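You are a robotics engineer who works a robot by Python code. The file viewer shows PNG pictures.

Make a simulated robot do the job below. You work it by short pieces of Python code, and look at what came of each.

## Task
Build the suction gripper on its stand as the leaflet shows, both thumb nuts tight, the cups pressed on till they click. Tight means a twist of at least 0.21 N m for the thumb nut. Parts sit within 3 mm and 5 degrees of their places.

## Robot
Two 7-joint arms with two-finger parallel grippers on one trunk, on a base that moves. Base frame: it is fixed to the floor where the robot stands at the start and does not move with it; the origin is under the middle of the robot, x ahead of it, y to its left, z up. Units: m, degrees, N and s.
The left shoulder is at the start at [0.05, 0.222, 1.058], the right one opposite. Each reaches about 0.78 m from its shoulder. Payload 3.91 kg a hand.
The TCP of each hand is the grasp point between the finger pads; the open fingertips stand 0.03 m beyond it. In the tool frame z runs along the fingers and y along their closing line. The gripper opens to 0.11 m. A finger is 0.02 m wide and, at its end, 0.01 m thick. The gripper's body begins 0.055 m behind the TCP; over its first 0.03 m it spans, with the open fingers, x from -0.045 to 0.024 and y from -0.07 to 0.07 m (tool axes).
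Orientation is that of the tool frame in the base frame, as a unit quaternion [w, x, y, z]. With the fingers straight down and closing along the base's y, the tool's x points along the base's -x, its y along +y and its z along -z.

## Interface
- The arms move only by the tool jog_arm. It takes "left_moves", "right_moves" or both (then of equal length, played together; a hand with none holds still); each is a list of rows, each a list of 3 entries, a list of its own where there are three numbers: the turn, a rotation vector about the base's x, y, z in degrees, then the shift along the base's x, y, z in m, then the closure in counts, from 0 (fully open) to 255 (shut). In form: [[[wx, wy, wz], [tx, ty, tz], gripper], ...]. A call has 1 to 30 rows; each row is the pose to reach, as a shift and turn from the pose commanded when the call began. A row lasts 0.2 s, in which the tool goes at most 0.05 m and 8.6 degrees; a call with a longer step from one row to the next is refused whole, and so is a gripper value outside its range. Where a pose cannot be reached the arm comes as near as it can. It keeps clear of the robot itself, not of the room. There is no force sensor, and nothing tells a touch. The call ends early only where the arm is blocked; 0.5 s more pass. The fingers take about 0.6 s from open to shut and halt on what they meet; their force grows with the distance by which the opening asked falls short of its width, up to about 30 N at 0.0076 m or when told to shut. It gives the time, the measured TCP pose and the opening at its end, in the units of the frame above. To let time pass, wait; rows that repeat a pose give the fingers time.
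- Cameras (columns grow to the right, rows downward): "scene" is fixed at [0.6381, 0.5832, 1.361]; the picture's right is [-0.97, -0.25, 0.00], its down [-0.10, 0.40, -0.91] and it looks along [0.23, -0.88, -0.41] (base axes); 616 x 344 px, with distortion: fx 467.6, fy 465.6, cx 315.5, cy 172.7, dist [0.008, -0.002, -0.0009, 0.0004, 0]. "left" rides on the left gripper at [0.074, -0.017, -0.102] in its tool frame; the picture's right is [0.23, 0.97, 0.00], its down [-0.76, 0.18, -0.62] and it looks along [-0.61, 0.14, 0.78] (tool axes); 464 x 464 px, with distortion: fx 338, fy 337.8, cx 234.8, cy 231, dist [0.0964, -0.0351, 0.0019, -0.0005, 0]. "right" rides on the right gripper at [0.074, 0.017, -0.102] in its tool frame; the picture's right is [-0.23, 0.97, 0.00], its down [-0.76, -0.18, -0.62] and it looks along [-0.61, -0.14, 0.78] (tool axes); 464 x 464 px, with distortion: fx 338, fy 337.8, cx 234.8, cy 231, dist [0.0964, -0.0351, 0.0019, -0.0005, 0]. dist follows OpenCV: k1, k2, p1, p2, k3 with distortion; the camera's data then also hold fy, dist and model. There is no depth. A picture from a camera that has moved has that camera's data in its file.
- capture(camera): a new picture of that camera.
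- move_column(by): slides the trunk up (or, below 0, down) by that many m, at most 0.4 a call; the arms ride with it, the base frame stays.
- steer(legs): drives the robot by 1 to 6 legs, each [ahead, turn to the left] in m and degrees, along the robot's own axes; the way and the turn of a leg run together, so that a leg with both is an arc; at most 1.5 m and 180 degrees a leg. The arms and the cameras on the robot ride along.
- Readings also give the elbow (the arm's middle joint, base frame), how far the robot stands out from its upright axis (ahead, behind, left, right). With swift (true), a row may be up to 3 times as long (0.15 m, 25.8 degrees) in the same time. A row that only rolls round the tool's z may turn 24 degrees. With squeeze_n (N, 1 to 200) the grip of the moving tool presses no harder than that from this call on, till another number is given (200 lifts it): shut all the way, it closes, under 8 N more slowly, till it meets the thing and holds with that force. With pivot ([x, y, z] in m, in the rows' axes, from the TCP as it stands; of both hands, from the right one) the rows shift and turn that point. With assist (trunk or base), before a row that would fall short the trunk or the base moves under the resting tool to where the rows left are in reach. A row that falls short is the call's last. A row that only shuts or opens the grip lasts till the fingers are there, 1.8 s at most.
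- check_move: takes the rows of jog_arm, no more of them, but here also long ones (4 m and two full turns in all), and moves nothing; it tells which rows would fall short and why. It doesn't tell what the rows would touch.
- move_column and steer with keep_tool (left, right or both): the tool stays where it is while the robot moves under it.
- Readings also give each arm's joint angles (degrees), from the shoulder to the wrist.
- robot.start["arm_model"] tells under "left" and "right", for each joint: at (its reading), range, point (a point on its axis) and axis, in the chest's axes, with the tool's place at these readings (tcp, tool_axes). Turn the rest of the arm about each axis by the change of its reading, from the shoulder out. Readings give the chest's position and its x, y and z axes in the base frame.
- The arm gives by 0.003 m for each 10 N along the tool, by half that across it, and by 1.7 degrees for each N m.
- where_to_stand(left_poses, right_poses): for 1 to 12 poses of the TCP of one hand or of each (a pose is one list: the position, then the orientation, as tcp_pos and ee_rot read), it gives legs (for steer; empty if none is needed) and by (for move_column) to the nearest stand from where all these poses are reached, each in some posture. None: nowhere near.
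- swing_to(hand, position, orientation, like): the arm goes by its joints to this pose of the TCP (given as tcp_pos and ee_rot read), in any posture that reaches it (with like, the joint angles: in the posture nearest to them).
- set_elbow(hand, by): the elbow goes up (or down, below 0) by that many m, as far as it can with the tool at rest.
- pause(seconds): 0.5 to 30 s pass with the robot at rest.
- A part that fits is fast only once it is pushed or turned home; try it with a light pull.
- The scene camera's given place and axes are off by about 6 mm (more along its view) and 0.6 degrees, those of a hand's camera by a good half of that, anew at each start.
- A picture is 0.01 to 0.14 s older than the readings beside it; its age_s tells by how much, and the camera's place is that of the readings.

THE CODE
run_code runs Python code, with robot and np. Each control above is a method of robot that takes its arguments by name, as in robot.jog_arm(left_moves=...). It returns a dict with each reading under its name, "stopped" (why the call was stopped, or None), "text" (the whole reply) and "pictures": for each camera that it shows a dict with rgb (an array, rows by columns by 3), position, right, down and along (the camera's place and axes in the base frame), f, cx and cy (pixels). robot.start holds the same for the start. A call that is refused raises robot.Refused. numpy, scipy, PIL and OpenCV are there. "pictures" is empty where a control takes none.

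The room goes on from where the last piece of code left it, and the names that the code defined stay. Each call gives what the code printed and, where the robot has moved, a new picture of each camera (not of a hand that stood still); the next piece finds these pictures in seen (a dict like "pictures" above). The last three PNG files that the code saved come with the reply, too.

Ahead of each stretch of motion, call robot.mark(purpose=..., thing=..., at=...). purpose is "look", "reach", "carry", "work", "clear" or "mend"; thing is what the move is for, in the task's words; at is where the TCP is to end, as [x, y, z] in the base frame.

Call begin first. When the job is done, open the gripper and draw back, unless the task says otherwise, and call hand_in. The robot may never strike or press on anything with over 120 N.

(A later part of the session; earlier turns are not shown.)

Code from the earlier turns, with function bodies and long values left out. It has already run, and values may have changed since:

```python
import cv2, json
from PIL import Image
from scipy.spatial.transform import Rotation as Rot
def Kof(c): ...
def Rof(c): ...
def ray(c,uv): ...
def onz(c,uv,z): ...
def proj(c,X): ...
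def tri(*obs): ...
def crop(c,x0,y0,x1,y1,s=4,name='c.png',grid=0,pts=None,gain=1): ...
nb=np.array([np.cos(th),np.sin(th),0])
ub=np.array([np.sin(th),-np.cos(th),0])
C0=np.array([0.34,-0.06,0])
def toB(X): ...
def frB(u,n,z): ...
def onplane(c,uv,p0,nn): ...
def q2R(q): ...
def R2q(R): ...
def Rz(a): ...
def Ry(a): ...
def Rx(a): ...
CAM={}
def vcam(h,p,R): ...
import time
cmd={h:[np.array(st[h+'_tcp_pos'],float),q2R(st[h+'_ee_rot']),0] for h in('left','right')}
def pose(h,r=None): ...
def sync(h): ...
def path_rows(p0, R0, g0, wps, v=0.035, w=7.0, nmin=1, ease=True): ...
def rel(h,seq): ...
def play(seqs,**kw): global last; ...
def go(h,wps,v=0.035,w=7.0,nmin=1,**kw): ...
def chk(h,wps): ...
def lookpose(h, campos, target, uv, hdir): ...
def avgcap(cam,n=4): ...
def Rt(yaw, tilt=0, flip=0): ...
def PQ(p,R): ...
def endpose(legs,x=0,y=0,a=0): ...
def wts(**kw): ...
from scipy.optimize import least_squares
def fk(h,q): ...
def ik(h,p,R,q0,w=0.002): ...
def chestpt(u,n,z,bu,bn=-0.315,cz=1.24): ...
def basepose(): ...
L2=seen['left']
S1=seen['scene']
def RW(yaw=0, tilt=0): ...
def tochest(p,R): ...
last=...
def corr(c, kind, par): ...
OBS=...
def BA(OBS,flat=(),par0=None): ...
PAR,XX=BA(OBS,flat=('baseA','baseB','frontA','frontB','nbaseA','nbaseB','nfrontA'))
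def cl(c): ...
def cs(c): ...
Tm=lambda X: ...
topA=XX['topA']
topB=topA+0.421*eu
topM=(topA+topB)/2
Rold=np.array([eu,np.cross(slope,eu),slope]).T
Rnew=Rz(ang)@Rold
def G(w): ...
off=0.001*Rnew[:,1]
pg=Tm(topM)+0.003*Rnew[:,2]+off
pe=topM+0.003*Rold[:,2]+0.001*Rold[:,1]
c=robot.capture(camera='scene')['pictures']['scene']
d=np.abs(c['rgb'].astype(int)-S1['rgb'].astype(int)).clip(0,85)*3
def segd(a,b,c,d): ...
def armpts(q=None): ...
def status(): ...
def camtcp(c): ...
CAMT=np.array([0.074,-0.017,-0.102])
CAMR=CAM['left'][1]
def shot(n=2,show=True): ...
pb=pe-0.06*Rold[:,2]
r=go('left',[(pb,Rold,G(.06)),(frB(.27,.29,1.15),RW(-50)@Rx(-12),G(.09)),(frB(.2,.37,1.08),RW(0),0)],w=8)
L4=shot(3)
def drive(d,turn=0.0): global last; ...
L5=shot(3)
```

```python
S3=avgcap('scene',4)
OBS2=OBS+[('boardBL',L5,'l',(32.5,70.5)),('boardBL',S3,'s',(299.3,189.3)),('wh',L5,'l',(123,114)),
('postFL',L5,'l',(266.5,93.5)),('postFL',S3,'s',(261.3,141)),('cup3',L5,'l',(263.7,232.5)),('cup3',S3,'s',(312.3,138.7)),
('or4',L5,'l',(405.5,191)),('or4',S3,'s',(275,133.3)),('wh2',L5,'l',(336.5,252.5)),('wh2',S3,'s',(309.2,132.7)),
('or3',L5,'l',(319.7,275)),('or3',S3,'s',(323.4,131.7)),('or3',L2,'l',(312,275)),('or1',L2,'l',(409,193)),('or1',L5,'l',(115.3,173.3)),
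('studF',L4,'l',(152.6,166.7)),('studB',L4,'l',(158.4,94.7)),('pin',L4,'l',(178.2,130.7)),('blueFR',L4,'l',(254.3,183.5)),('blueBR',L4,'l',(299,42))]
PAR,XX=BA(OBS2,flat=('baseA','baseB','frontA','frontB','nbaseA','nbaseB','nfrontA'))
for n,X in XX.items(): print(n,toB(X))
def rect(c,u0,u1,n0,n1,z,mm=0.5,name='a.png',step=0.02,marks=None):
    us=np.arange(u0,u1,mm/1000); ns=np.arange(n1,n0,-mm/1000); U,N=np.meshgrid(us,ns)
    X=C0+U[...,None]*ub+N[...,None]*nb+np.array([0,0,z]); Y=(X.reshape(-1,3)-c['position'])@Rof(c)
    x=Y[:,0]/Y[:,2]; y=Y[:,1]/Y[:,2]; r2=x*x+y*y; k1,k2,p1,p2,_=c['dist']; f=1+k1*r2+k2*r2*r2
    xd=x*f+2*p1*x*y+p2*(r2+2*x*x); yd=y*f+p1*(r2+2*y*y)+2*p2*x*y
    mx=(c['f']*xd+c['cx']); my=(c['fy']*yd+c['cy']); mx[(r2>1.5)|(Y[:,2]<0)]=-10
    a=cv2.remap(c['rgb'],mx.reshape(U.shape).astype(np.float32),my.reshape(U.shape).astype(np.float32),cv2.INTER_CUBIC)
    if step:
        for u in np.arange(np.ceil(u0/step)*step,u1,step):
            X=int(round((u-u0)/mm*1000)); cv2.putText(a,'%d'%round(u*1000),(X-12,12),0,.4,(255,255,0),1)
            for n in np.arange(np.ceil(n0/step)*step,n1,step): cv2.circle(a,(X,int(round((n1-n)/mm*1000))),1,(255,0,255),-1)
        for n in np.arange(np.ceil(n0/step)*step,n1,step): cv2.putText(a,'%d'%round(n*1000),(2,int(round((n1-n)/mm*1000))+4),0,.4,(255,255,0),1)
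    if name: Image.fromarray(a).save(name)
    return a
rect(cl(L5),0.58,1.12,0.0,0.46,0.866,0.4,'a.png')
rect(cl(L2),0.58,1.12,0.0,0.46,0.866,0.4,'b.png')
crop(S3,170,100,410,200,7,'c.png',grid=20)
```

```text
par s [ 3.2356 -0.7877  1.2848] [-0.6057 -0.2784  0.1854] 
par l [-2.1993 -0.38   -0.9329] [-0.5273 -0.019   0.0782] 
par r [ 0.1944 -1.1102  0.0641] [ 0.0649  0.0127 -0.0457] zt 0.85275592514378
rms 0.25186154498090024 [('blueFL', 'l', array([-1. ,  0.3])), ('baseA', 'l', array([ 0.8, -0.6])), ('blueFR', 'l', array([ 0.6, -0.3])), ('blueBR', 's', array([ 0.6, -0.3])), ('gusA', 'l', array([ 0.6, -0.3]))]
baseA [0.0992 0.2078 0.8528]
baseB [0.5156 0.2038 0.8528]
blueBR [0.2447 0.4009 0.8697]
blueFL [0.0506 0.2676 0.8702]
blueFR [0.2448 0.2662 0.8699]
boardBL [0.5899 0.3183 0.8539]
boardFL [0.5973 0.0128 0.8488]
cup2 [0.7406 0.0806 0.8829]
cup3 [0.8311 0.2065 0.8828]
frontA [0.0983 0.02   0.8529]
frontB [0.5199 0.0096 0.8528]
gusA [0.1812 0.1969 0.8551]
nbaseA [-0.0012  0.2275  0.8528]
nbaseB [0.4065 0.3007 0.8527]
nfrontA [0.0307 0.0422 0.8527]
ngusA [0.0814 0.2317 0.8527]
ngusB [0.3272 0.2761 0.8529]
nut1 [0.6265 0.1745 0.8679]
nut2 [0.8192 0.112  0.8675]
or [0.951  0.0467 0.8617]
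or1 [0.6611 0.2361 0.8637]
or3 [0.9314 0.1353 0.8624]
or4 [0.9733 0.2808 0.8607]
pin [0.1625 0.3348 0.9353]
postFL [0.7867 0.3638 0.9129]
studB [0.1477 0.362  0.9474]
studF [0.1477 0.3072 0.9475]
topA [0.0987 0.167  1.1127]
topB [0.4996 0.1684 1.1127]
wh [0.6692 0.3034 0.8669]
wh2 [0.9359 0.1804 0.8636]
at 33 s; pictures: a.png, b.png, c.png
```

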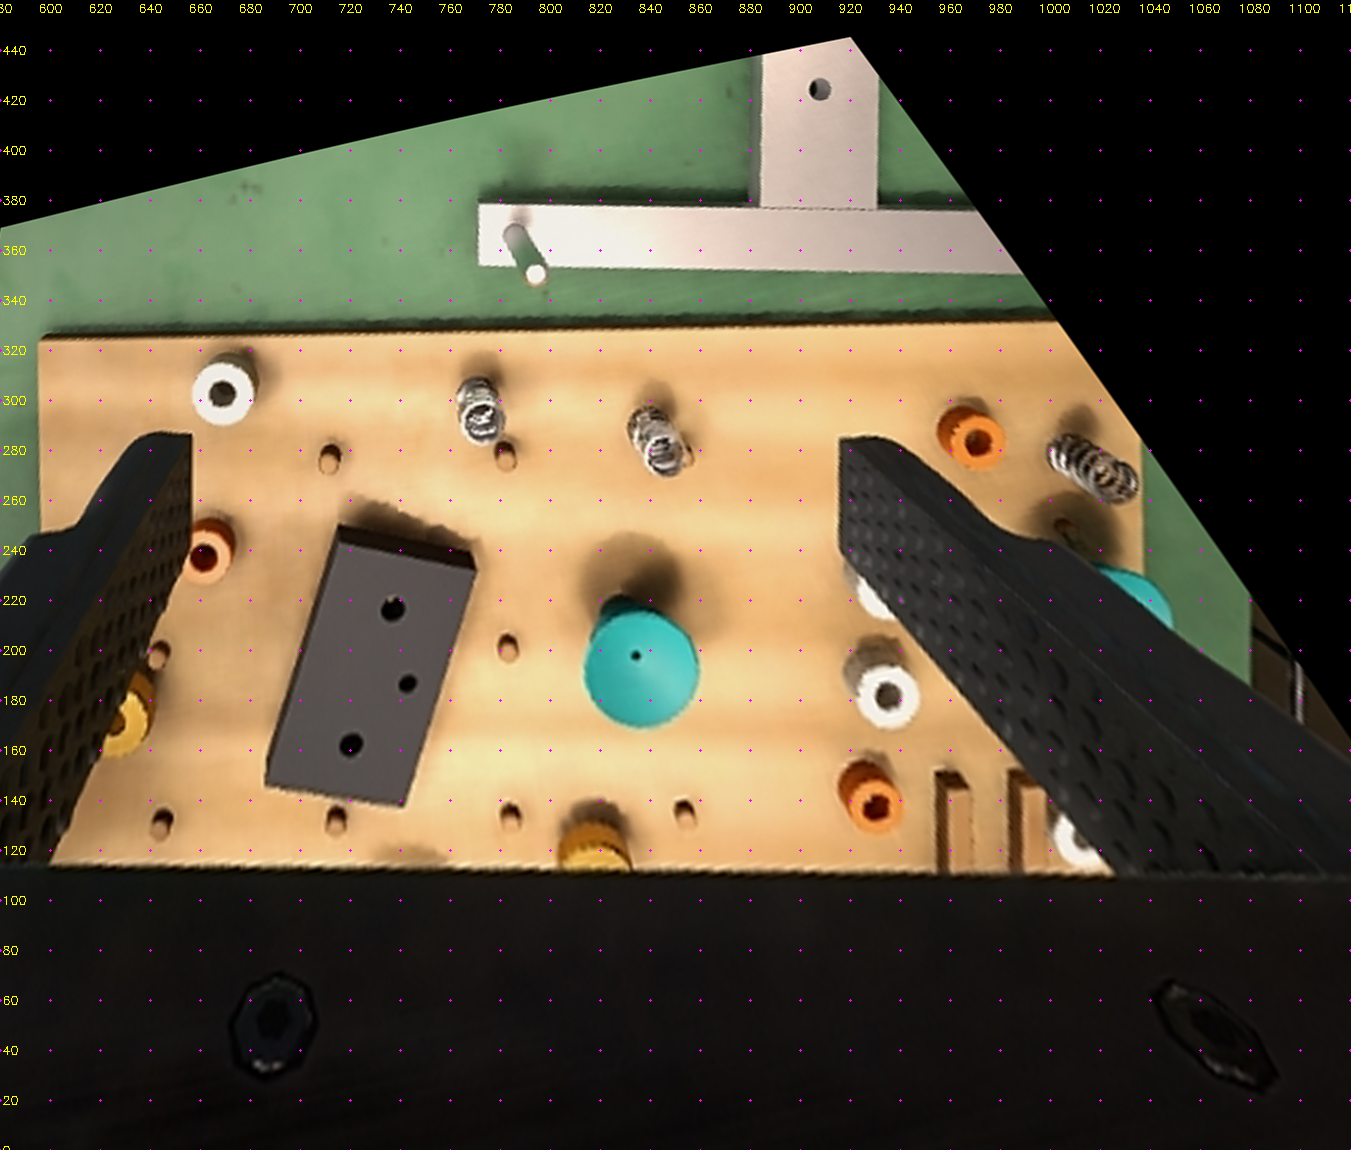

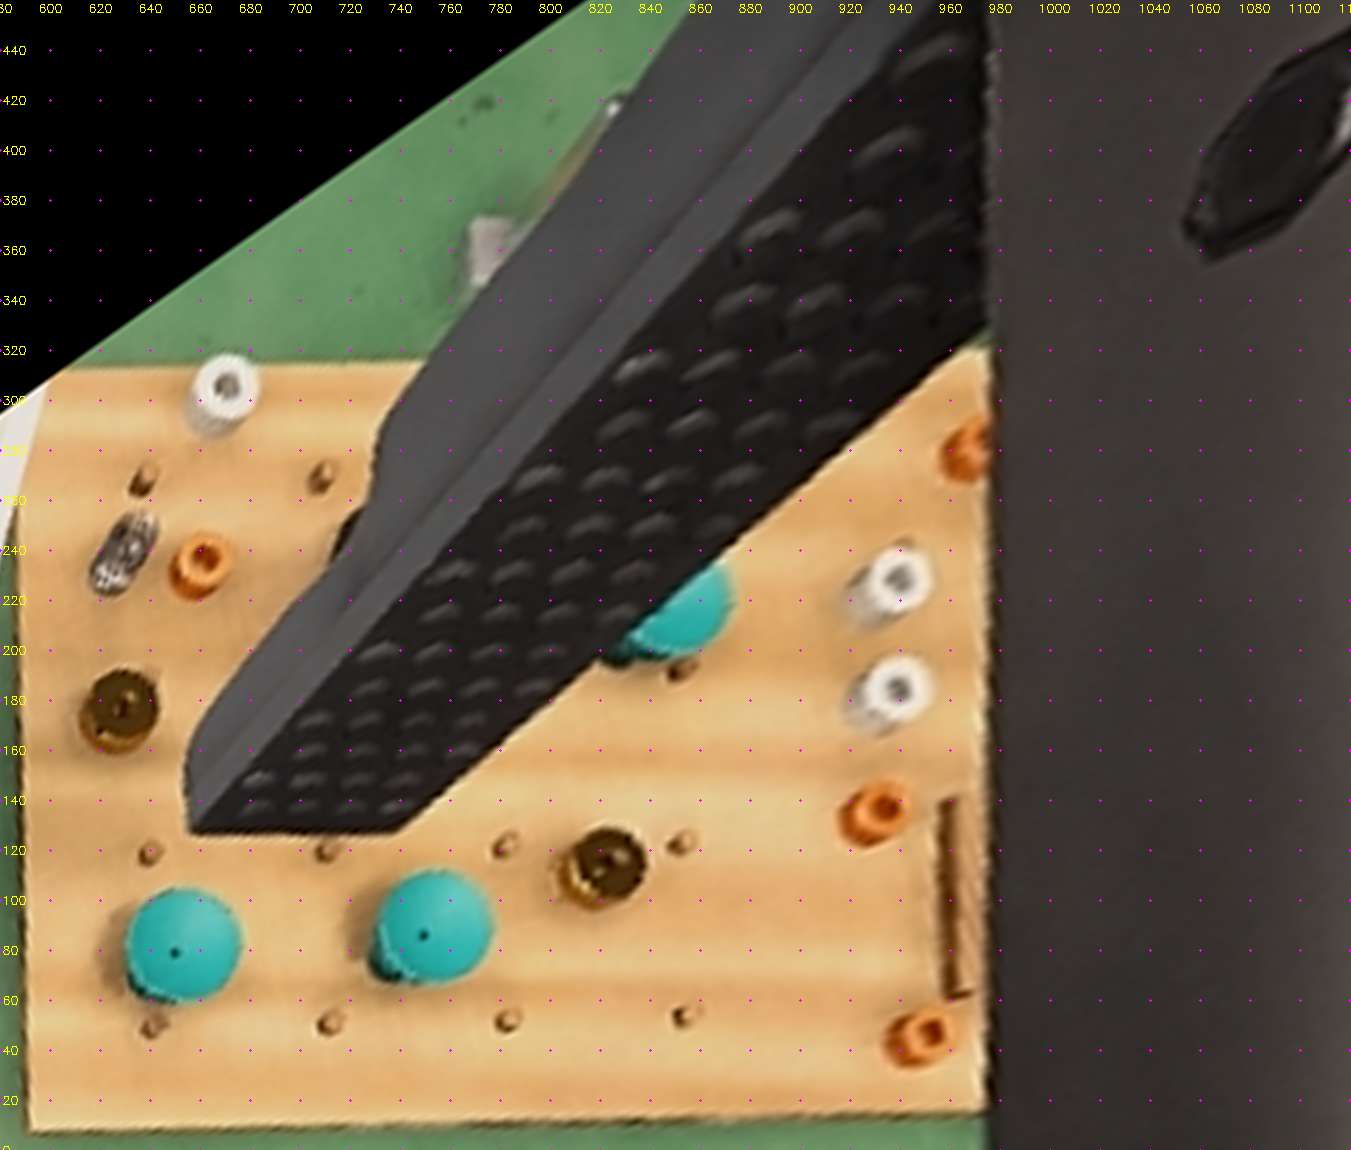

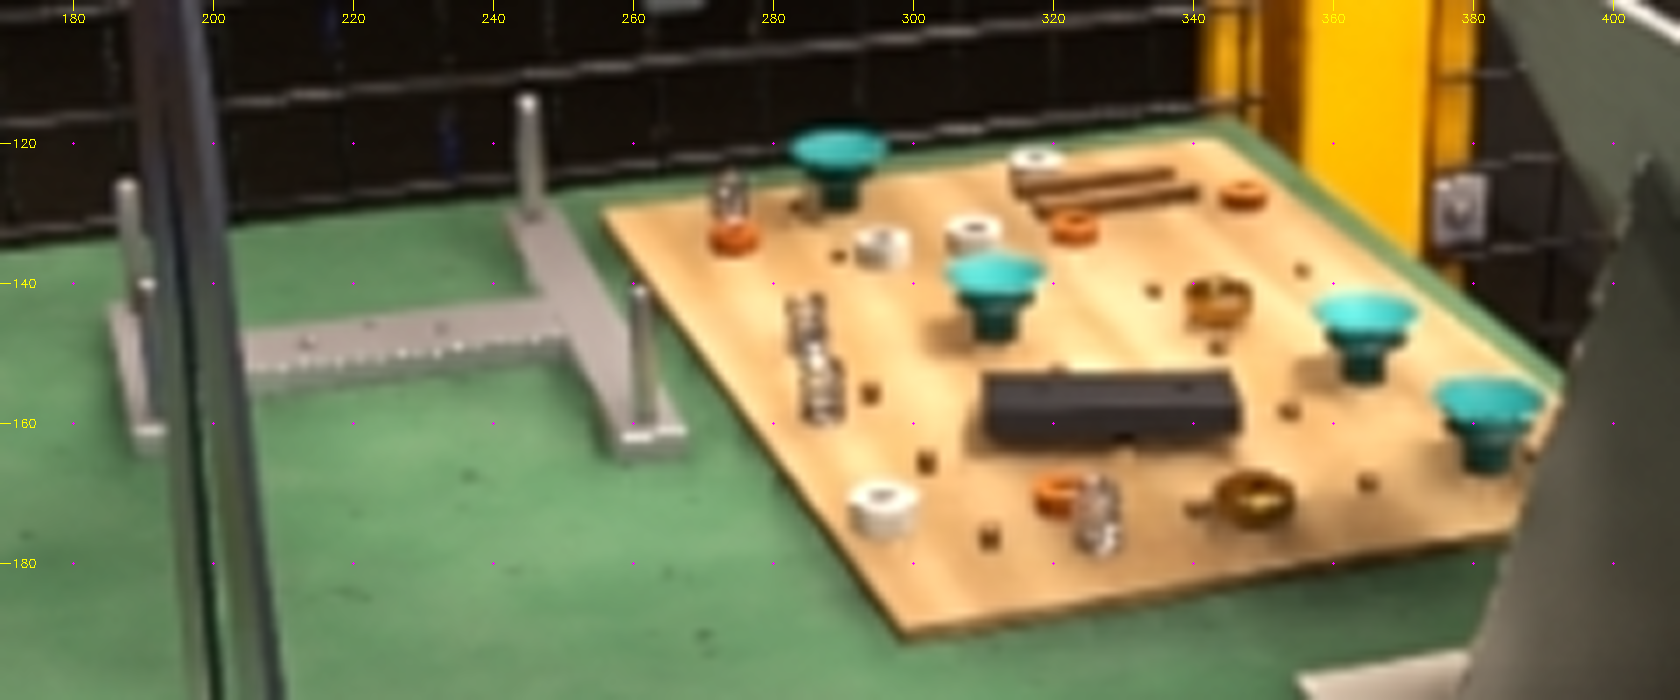

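```python
robot.mark(purpose='reach',thing='black plate',at=[float(x) for x in frB(.729,.197,.887)])
r=go('left',[(frB(.731,.199,.955),RW(-16.8),G(.078))],v=0.04)
status(); L6=shot(3)
crop(L6,100,20,400,300,4,'a.png',grid=20)
```

```text
left tcp [ 0.9099 -0.5627  0.957 ] err mm [ 0.4908 -2.9649  2.    ] rot err [-0.13  0.1  -0.26] open 0.078 J [9.7, 126.1, -70.3, 117.4, -65.0, 28.1, 58.6]
base [ 0.5643 -0.3279  1.2376] -0.65 tcp [0.7337 0.1978 0.957 ] elbow [0.5993 0.1455 1.3966] leaflet dist: upper 0.264 fore 0.207 hand 0.218
cam-tcp minus reading mm [ 1.1941 -0.8972 -0.3394] minus cmd [ 1.3801 -1.7632  2.3335] rot vs cmd [-0.23  0.07 -0.14]
at 35 s; pictures: scene, left, a.png
```

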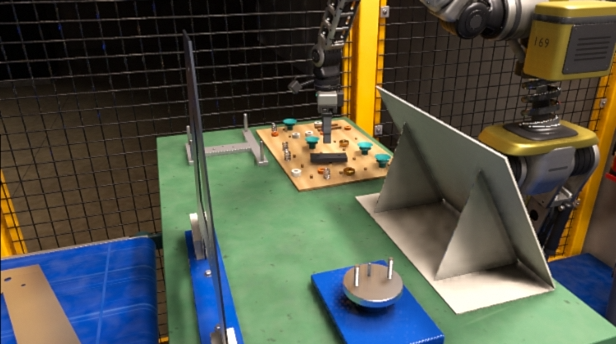

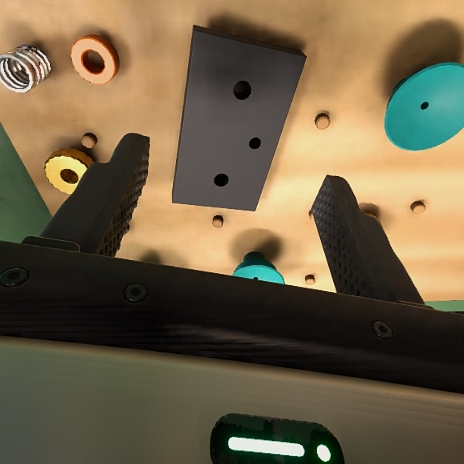

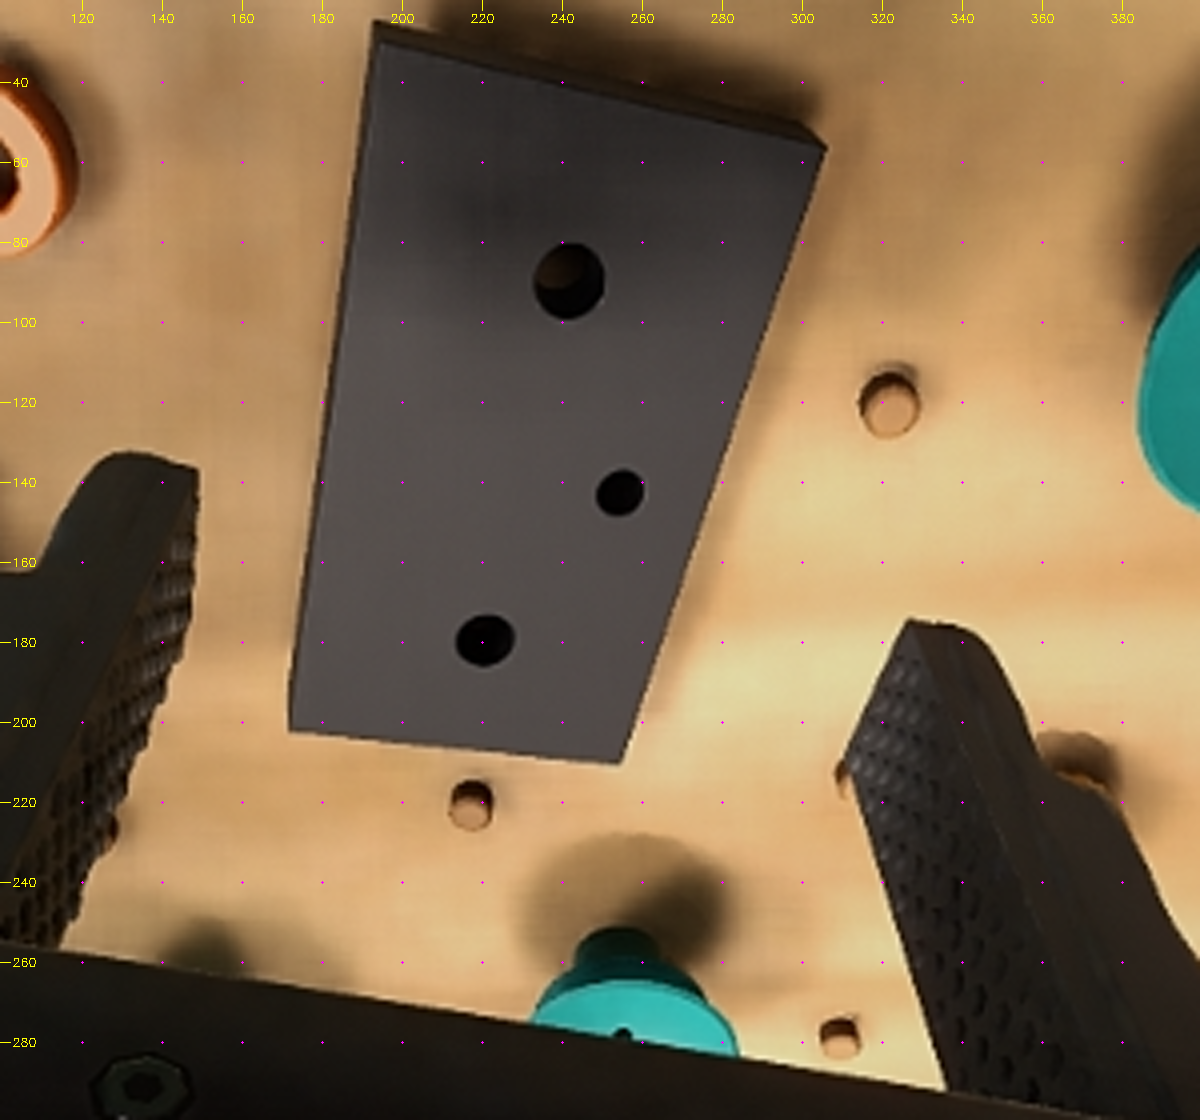

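```python
Bm=np.array([ub,nb,[0,0,1.]]).T
ob={'BL':[(L5,(167,177.5)),(L6,(193.5,29.7))],'BR':[(L5,(216.5,197)),(L6,(306,56.3))],'FR':[(L5,(180.5,253)),(L6,(254.7,210.3))],'FL':[(L5,(136.3,241.3)),(L6,(172,202))],
'hB':[(L5,(184.9,202.8)),(L6,(241.7,89.7))],'hF':[(L5,(165.6,236.1)),(L6,(220.7,179.5))],'hP':[(L5,(186.7,223.8)),(L6,(254.4,142.6))],
'bBL':[(L5,(168.3,173)),(L6,(192.7,24.5))],'bBR':[(L5,(215.3,191)),(L6,(299.5,50))]}
def plate_pts(x):
    L,W,H,s,pp=x[6:11]; R=Bm@Rot.from_rotvec(x[3:6]).as_matrix(); c=frB(*x[:3])
    loc={'BL':(-W/2,L/2,0),'BR':(W/2,L/2,0),'FR':(W/2,-L/2,0),'FL':(-W/2,-L/2,0),'hB':(0,s/2,0),'hF':(0,-s/2,0),'hP':(pp,0,0),'bBL':(-W/2,L/2,-H),'bBR':(W/2,L/2,-H),'bFL':(-W/2,-L/2,-H)}
    return {k:c+R@np.array(v) for k,v in loc.items()},R,c
def f(x):
    Xs,_,_=plate_pts(x); res=[]
    for k,l in ob.items():
        for c,uv in l:
            cc=cl(c); cc['position']=cc['position']+(x[11:14] if c is L5 else x[14:17])
            res+=list((proj(cc,Xs[k])[0]-uv)/0.4)
    return np.r_[res,x[11:17]/0.0007,(x[9]-0.055)/0.0005]
s=least_squares(f,np.r_[.729,.197,.872,0,0,-.29,.1,.055,.014,.055,.015,np.zeros(6)],x_scale=.001); print(s.x[:3],np.degrees(s.x[3:6]),s.x[6:11]*1e3,s.x[11:]*1e3,np.abs(s.fun).max())
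Xs,Rp,cp_=plate_pts(s.x)
for k in Xs: print(k,toB(Xs[k]),proj(cs(S3),Xs[k]))
print('peg',toB(tri((cl(L5),(222,220.5)),(cl(L6),(321.5,122.5)))[0]),toB(tri((cl(L5),(158.3,253.5)),(cl(L6),(217.3,222.2)))[0]))
```

```text
[0.7285 0.1937 0.8719] [  1.2248   7.7668 -16.8027] [98.3111 56.8183 11.1736 55.3855 14.7496] [-0.6258  0.0649  0.3218  0.6258 -0.0649 -0.3218] 2.724396227163979
BL [0.7158 0.2489 0.8758] [[310.3241 157.9012]]
BR [0.7697 0.2326 0.8681] [[309.8867 152.5529]]
FR [0.7412 0.1385 0.868 ] [[345.3093 151.9907]]
FL [0.6873 0.1548 0.8757] [[347.2922 157.3028]]
hB [0.7365 0.2202 0.8719] [[318.0118 155.0436]]
hF [0.7205 0.1672 0.8719] [[338.3936 154.717 ]]
hP [0.7425 0.1895 0.8699] [[327.8976 153.5126]]
bBL [0.7143 0.2494 0.8648] [[310.3716 161.9399]]
bBR [0.7682 0.2331 0.857 ] [[309.9334 156.4365]]
bFL [0.6859 0.1553 0.8646] [[347.242  161.3346]]
peg [0.7845 0.1909 0.8527] [0.7122 0.1158 0.8501]
at 35 s; pictures: none, as the robot has not moved
```

```python
from scipy.ndimage import map_coordinates, gaussian_filter1d
def sample(c,X):
    uv=proj(c,X.reshape(-1,3)); im=c['rgb'].astype(float)
    v=np.stack([map_coordinates(im[...,k],[uv[:,1],uv[:,0]],order=3,mode='nearest') for k in range(3)],-1)
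    return v.reshape(X.shape[:-1]+(3,)),uv.reshape(X.shape[:-1]+(2,))
def fitcirc(c,X0,r0,band=0.0015,arcs=((0,360),),pol=0,wv=None,fixr=False,axes=None,it=3,thr=0.00025):
    # horizontal circle near X0; angles in the bench frame (0:+u, 90:+n). pol>0: brighter outside
    X=np.array(X0,float); r=r0; e1,e2=(ub,nb) if axes is None else axes
    an=np.radians(np.concatenate([np.arange(a,b,5.) for a,b in arcs])); D=np.cos(an)[:,None]*e1+np.sin(an)[:,None]*e2
    for k in range(it):
        b=band if k==0 else max(band*0.55,0.0007)
        t=np.arange(-b-0.0004,b+0.00041,0.00005); v,uv=sample(c,X+D[:,None]*(r+t)[None,:,None])
        g=gaussian_filter1d(v,3,axis=1,order=1)
        sc=np.linalg.norm(g,axis=2) if (pol==0 and wv is None) else (g@np.array(wv if wv is not None else [1,1,1.]))*(pol or 1)
        sc[:,:8]=sc[:,-8:]=-1e9; j=sc.argmax(1); st_=sc[np.arange(len(j)),j]; rr=r+t[j]
        ok=(st_>0.25*np.median(st_))&(j>8)&(j<len(t)-9)&(uv[:,len(t)//2].min(1)>1)&(uv[:,len(t)//2].max(1)<c['rgb'].shape[1]-2)
        Q=np.c_[np.cos(an),np.sin(an)]*rr[:,None]; Q=Q[ok]
        s=least_squares(lambda x:np.linalg.norm(Q-x[:2],axis=1)-(r0 if fixr else x[2]),[0,0,r],loss='cauchy',f_scale=thr/2,x_scale=1e-3)
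        pts=X+Q[:,:1]*e1+Q[:,1:]*e2
        X=X+s.x[0]*e1+s.x[1]*e2; r=r0 if fixr else s.x[2]
    inl=np.abs(s.fun)<thr
    return dict(X=X,r=r,uv=proj(c,X)[0],inl=inl.sum()/len(an),pts=proj(c,pts[inl]) if inl.any() else np.zeros((0,2)))
crop(L6,0,0,232,260,5,'a.png',grid=20)
crop(L6,280,40,464,310,5,'b.png',grid=20)
a=np.hstack([crop(L5,80,110,130,190,10,None,grid=10,gain=1.5),crop(L5,330,165,380,245,10,None,grid=10,gain=1.5),crop(L6,120,120,170,200,10,None,grid=10,gain=1.5),crop(L6,300,160,350,240,10,None,grid=10,gain=1.5)])
Image.fromarray(a).save('c.png')
```

```text
at 35 s; pictures: a.png, b.png, c.png
```

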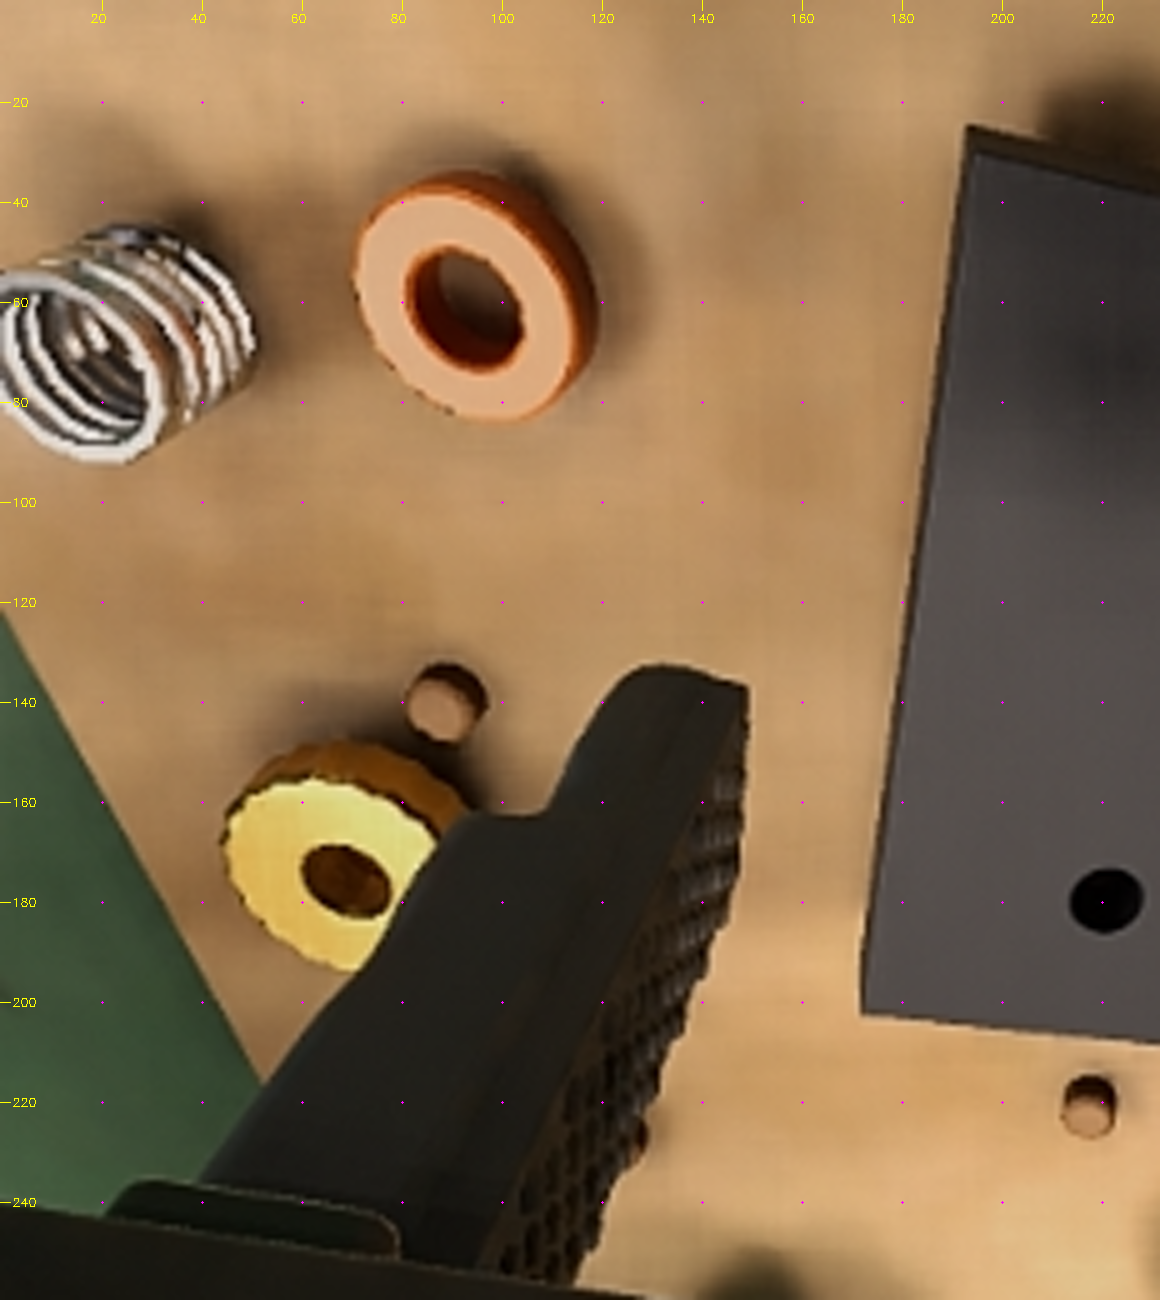

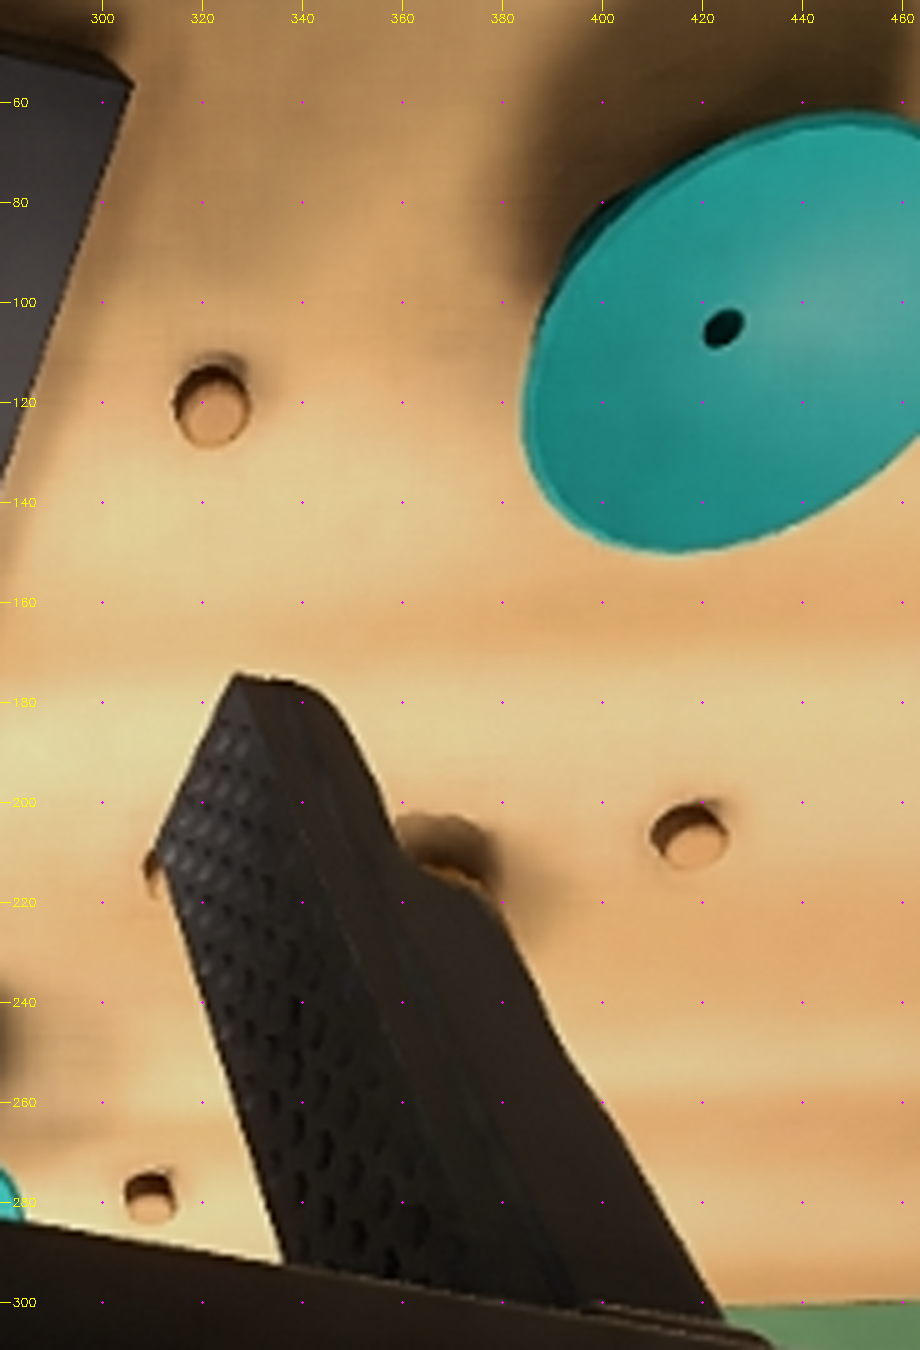

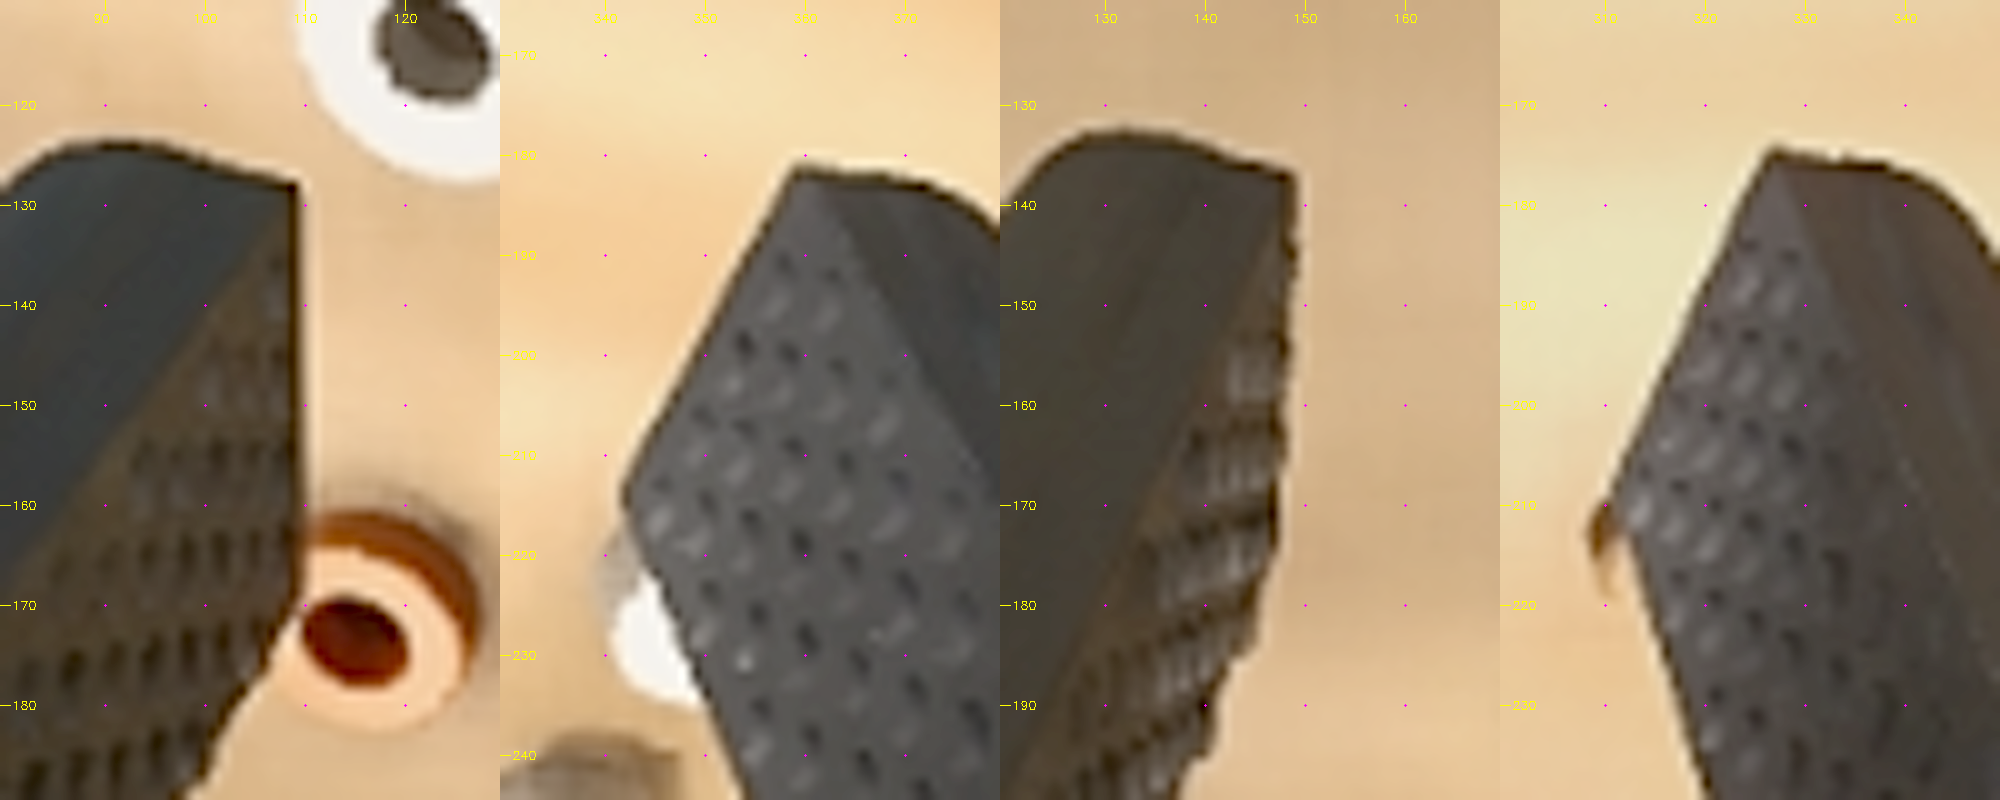

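```python
FING=[(0.1098,[(109.6,127.7),(109.7,168.5),(358.7,180.7),(341.3,214)]),(0.078,[(149.3,136.7),(147.3,173.5),(326.4,174.0),(310.2,210.3)])]
TC=dict(L5); TC['position']=CAMT.copy(); TC['right'],TC['down'],TC['along']=CAMR.T
def BA2(OBS,groups={},sig_pos=0.0007,sig_rot=0.0006,verbose=True):
    names=sorted({o[0] for o in OBS}); X0={}
    views=[]
    for o in OBS:
        if o[2]!='s' and not any(o[1] is v for v in views): views.append(o[1])
    vi=[next((i for i,v in enumerate(views) if v is o[1]),-1) for o in OBS]
    for n in names:
        ob=[(corr(o[1],0,PAR[o[2]]),o[3]) for o in OBS if o[0]==n]
        X0[n]=XX[n] if n in XX else (tri(*ob)[0] if len(ob)>1 else onz(*ob[0],0.86))
    nv=len(views); gk=list(groups); o1=18+3+len(gk); o2=o1+6*nv
    byview={}
    for i,o in enumerate(OBS): byview.setdefault((vi[i],o[2]),[]).append(i)
    UV=np.array([o[3] for o in OBS],float); ni=np.array([names.index(o[0]) for o in OBS])
    def f(x):
        par={'s':x[0:6],'l':x[6:12],'r':x[12:18]}; X=x[o2:].reshape(-1,3); V=x[o1:o2].reshape(-1,6); rr=np.zeros((len(OBS),2))
        for (v,k),idx in byview.items():
            rr[idx]=proj(corr(OBS[idx[0]][1],k,par[k]+(V[v] if v>=0 else 0)),X[ni[idx]])-UV[idx]
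        res=list(rr.ravel()/0.4)
        res+=list(x[0:3]/0.005)+list(x[3:6]/0.007)+list(x[6:9]/0.0025)+list(x[9:12]/0.004)+list(x[12:15]/0.0025)+list(x[15:18]/0.004)
        res+=list((V/np.array([sig_pos]*3+[sig_rot]*3)).ravel())
        for j,g in enumerate(gk):
            for n in groups[g]: res.append((X[names.index(n)][2]-x[21+j])/0.0003)
        tc=corr(TC,'l',par['l']); w,dz,dop=x[18:21]
        for op,uv in FING:
            h=(op+dop)/2; res+=list(((proj(tc,[(w,-h,.03+dz),(-w,-h,.03+dz),(w,h,.03+dz),(-w,h,.03+dz)])-uv)/0.5).ravel())
        res+=[(w-0.01)/0.001,dz/0.0007,dop/0.0007]
        return np.array(res)
    x0=np.r_[PAR['s'],PAR['l'],PAR['r'],0.01,0,0,[X0[groups[g][0]][2] for g in gk],np.zeros(6*nv),np.array([X0[n] for n in names]).ravel()]
    s=least_squares(f,x0,x_scale=0.001,loss='soft_l1',max_nfev=40); x=s.x
    print('par s',x[:3]*1e3,np.degrees(x[3:6]),'\npar l',x[6:9]*1e3,np.degrees(x[9:12]),'finger',x[18:21]*1e3,dict(zip(gk,x[21:o1].round(4))))
    rr=s.fun[:2*len(OBS)].reshape(-1,2)*.4
    print('rms',np.sqrt((rr**2).mean()),[(OBS[i][0],OBS[i][2],rr[i].round(1)) for i in np.argsort(-np.linalg.norm(rr,axis=1))[:5]],'fing',s.fun[-3-8*len(FING):-3].round(1))
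    print(x[o1:o2].reshape(-1,6)*1e3)
    return {'s':x[0:6],'l':x[6:12],'r':x[12:18]},dict(zip(names,x[o2:].reshape(-1,3)))
OBS3=[o for o in OBS2 if o[0] not in('topB','baseB','nbaseA','boardFL','or1')]
OBS3+=[('pl'+k,c,'l',uv) for k,l in ob.items() for c,uv in l if k[0]!='b']
OBS3+=[('plBL',S3,'s',(310.2,157.3)),('plFL',S3,'s',(347,156.8)),
('or1',L2,'l',(409.2,193.2)),('or1',L5,'l',(115.1,173.5)),('or1',L6,'l',(92.6,61)),('nut1',L6,'l',(68.8,175.6)),
('p1',L5,'l',(222,220.9)),('p1',L6,'l',(321.7,122.0)),('p1',S3,'s',(320.5,152.3)),
('p2',L5,'l',(158.3,253.9)),('p2',L6,'l',(217.0,222.4)),('p2',S3,'s',(353.8,157.5)),('p2',L2,'l',(344,203.2)),
('p3',L5,'l',(97.7,201.3)),('p3',L6,'l',(87.6,141.4)),('p3',S3,'s',(340.7,171.3)),
('p4',L5,'l',(264.8,268.5)),('p4',L6,'l',(418.3,209)),('p4',S3,'s',(334.3,140.3)),('p4',L2,'l',(319.5,252.4)),
('p5',L6,'l',(309.7,280.8)),('p5',L2,'l',(300.5,224.3)),
('p6',L5,'l',(167,151)),('p6',L2,'l',(412,214.7)),('p6',S3,'s',(301.8,164.7)),
('p7',L5,'l',(100.5,245.8)),('p7',L2,'l',(359.2,173.5)),('p7',S3,'s',(365,167.7)),
('cup3h',L5,'l',(263.4,229.7)),('cup3h',L6,'l',(424.2,105.1))]
t0=time.time()
PAR,XX2=BA2(OBS3,{'sheet':['baseA','frontA','frontB','nbaseB','nfrontA'],'peg':['p1','p2','p3','p4','p5','p6','p7'],'stud':['studF','studB'],'blue':['blueFL','blueFR','blueBR'],'or':['or','or1','or3','or4'],'wh':['wh','wh2'],'nut':['nut1','nut2'],'cup':['cup2','cup3']})
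XX.update(XX2); print(time.time()-t0)
for n,X in XX2.items(): print(n,toB(X))
```

```text
par s [ 1.7403  0.3992 -0.3236] [-0.4169 -0.194   0.1635] 
par l [ 0.0314  0.9262 -3.0649] [-0.5619 -0.2138  0.1023] finger [9.5294 0.1684 0.3293] {'sheet': np.float64(0.8541), 'peg': np.float64(0.8628), 'stud': np.float64(0.9477), 'blue': np.float64(0.8708), 'or': np.float64(0.8663), 'wh': np.float64(0.8691), 'nut': np.float64(0.8714), 'cup': np.float64(0.8863)}
rms 0.22452249657322917 [('plBL', 'l', array([0.8, 0.7])), ('p4', 'l', array([0. , 0.9])), ('plBL', 's', array([-0. ,  0.9])), ('or1', 'l', array([ 0.1, -0.8])), ('p6', 'l', array([-0.8,  0.1]))] fing [-0.3 -0.1  0.7  0.1  0.9  0.2 -0.1 -0.1  0.4 -0.2 -0.8  4.9 -1.1  0.2  0.2 -4.6]
[[-0.9648  0.0602 -0.1467 -0.0117 -0.2047 -0.0633]
 [ 0.4099 -0.3233 -0.1347  0.1224  0.119   0.164 ]
 [-0.1568 -0.0429 -0.0164  0.0185 -0.0488 -0.0154]
 [ 0.2213  0.0682  0.0998 -0.0819  0.072  -0.0904]
 [ 0.1718  0.0312 -0.0386 -0.0116  0.0596 -0.0024]
 [-0.4056 -0.2485  0.5203  0.0581 -0.1934  0.0918]
 [-0.0123  1.095  -0.0308 -0.3295 -0.0947  0.2587]
 [-0.0811 -0.6111 -0.3105  0.1354  0.0537 -0.0541]
 [ 0.2906 -0.0933 -0.2212  0.0279  0.1282 -0.1612]]
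11.813397407531738
baseA [0.0997 0.2074 0.8541]
blueBR [0.2459 0.4016 0.8708]
blueFL [0.0508 0.2677 0.8709]
blueFR [0.2456 0.266  0.8708]
boardBL [0.5906 0.3177 0.8563]
cup2 [0.7404 0.0803 0.8864]
cup3 [0.8321 0.206  0.8863]
cup3h [0.8319 0.2061 0.8807]
frontA [0.0984 0.0197 0.8542]
frontB [0.5204 0.0105 0.8541]
gusA [0.1821 0.1964 0.8564]
nbaseB [0.407  0.3001 0.8541]
nfrontA [0.0303 0.0421 0.8542]
ngusA [0.0815 0.2316 0.8538]
ngusB [0.3275 0.2758 0.8546]
nut1 [0.6263 0.1738 0.8714]
nut2 [0.8187 0.1113 0.8714]
or [0.9498 0.0459 0.8663]
or1 [0.6618 0.236  0.8664]
or3 [0.9317 0.1348 0.8662]
or4 [0.9727 0.2809 0.8663]
p1 [0.7846 0.1945 0.8628]
p2 [0.7144 0.1235 0.8628]
p3 [0.6417 0.1917 0.8628]
p4 [0.8576 0.1257 0.8629]
p5 [0.7873 0.0546 0.8628]
p6 [0.7122 0.2719 0.863 ]
p7 [0.6429 0.1224 0.8628]
pin [0.1634 0.3348 0.9355]
plBL [0.7172 0.2486 0.8776]
plBR [0.7714 0.2321 0.8707]
plFL [0.689  0.155  0.8795]
plFR [0.7425 0.1369 0.8687]
plhB [0.7382 0.2202 0.8756]
plhF [0.7218 0.1676 0.876 ]
plhP [0.7439 0.1895 0.8734]
postFL [0.7883 0.3631 0.9154]
studB [0.1485 0.3623 0.9477]
studF [0.1484 0.307  0.9478]
topA [0.0985 0.1672 1.1141]
wh [0.6701 0.3027 0.8692]
wh2 [0.9355 0.181  0.8691]
at 35 s; pictures: none, as the robot has not moved
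```

```python
def f(x):
    Xs,_,_=plate_pts(x); res=[]
    for k,l in ob.items():
        for c,uv in l:
            cc=cl(c); cc['position']=cc['position']+(x[11:14] if c is L5 else x[14:17])
            res+=list((proj(cc,Xs[k])[0]-uv)/0.4)
    return np.r_[res,x[11:17]/0.0005,(x[9]-0.0553)/0.0003]
s=least_squares(f,s.x,x_scale=.001); print(s.x[:3],np.degrees(s.x[3:6]),s.x[6:11]*1e3,s.x[11:]*1e3,np.abs(s.fun).max())
Xs,Rp,cp_=plate_pts(s.x); PLX=s.x.copy()
for k in Xs: print(k,toB(Xs[k]))
c=cl(L6); c['position']=c['position']+s.x[14:17]
crop(c,160,15,320,225,6,'a.png',pts=proj(c,list(Xs.values())),gain=1.6)
for k,r0 in (('hB',.0043),('hF',.0043),('hP',.0032)):
    o=fitcirc(c,Xs[k],r0,band=.001,pol=1,axes=(Rp[:,0],Rp[:,1])); print(k,toB(o['X']),o['r']*2000,o['inl'],o['uv'])
c=cl(L4)
for k,r0 in (('studF',.003),('studB',.003),('pin',.0017)):
    o=fitcirc(c,XX[k],r0,band=.001,pol=-1); print(k,toB(o['X']),o['r']*2000,o['inl'])
o=fitcirc(c,frB(.1485,.3346,.912),.044,band=.003,pol=-1); print('flange',toB(o['X']),o['r']*2000,o['inl'])
o=fitcirc(c,frB(.1485,.3346,.916),.044,band=.003,pol=-1); print('flange',toB(o['X']),o['r']*2000,o['inl'])
crop(L4,135,65,200,180,9,'b.png',grid=10)
```

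```text
[0.7297 0.1934 0.8737] [  1.1316   7.9038 -16.9533] [98.6437 57.0386 11.2247 55.4991 14.8016] [-0.3638 -0.226   0.3164  0.3638  0.226  -0.3164] 2.74673820455142
BL [0.7171 0.2489 0.8776]
BR [0.7711 0.2324 0.8697]
FR [0.7423 0.138  0.8698]
FL [0.6883 0.1545 0.8777]
hB [0.7378 0.22   0.8737]
hF [0.7216 0.1669 0.8737]
hP [0.7437 0.1892 0.8717]
bBL [0.7156 0.2493 0.8665]
bBR [0.7696 0.2328 0.8586]
bFL [0.6868 0.155  0.8666]
hB [0.7379 0.2198 0.8737] 9.574282462586362 1.0 [241.854  90.036]
hF [0.7214 0.1666 0.8737] 9.455063268891307 0.9722222222222222 [220.8608 179.7161]
hP [0.7438 0.1889 0.8716] 7.276475071526604 1.0 [254.59   142.9257]
studF [0.1486 0.3059 0.9478] 6.118129816777903 1.0
studB [0.1489 0.3616 0.9477] 5.776594976430177 0.7361111111111112
pin [0.1637 0.3341 0.9355] 2.6278801643487837 0.9444444444444444
flange [0.1487 0.3334 0.912 ] 89.3741643473924 0.875
flange [0.1492 0.3351 0.916 ] 88.0648746745685 0.8611111111111112
at 35 s; pictures: a.png, b.png
```

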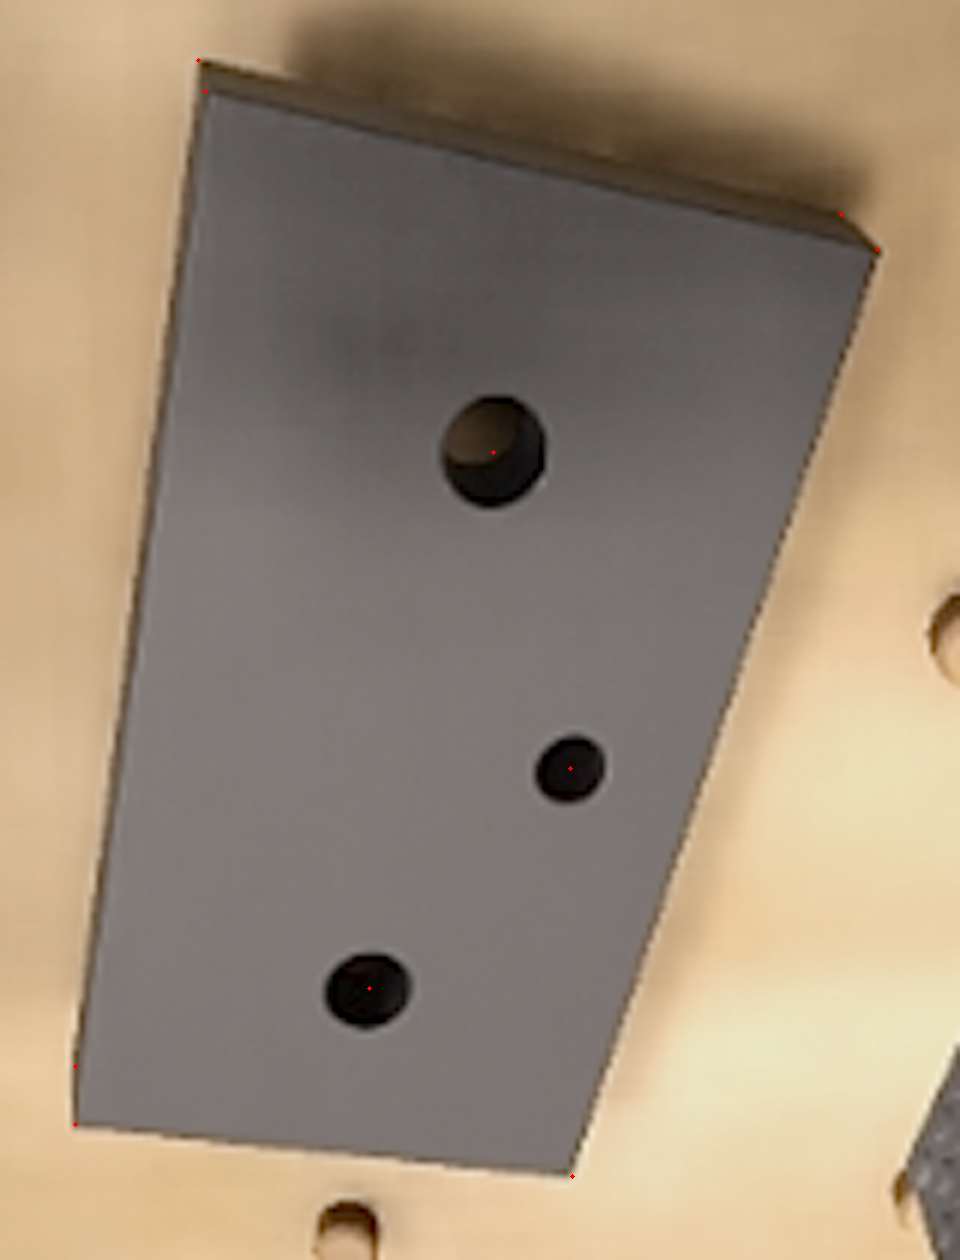

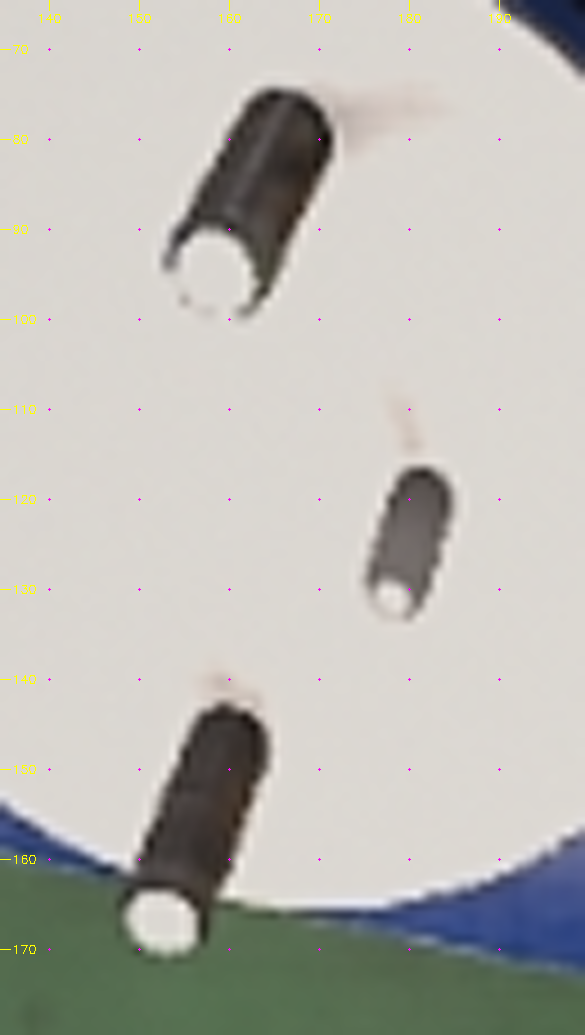

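```python
def synccam(c):
    p,R=camtcp(c); cmd['left'][0]=p; cmd['left'][1]=R
def mark(purpose,thing,p): robot.mark(purpose=purpose,thing=thing,at=[float(x) for x in p])
synccam(L6)
cp2=cp_-s.x[14:17]
Rg=np.array([Rp[:,1],Rp[:,0],-Rp[:,2]]).T
pg=cp2+Rp[:,2]*(0.030-0.0085)
mark('reach','black plate',pg)
r=go('left',[(pg+0.025*Rp[:,2],Rg,G(.072)),(pg,Rg,G(.070))],v=0.02,w=4)
L7=shot(2); status()
crop(L7,100,0,400,300,4,'a.png',grid=20,gain=1.3,pts=proj(cl(L7),np.array(list(Xs.values()))-s.x[14:17]))
```

```text
left tcp [ 0.9029 -0.5641  0.8956] err mm [-1.6413  0.6704  0.2755] rot err [-0.08  0.06 -0.03] open 0.0704 J [-6.4, 115.4, -58.6, 112.9, -82.6, 30.1, 78.9]
cam-tcp minus reading mm [ 0.4442 -0.464  -0.1928] minus cmd [-1.338   1.2124  0.5284] rot vs cmd [-0.15  0.08  0.  ]
base [ 0.5643 -0.328   1.2374] -0.65 tcp [0.731  0.1912 0.8956] elbow [0.6428 0.1696 1.3478] leaflet dist: upper 0.244 fore 0.208 hand 0.241
at 36 s; pictures: scene, left, a.png
```

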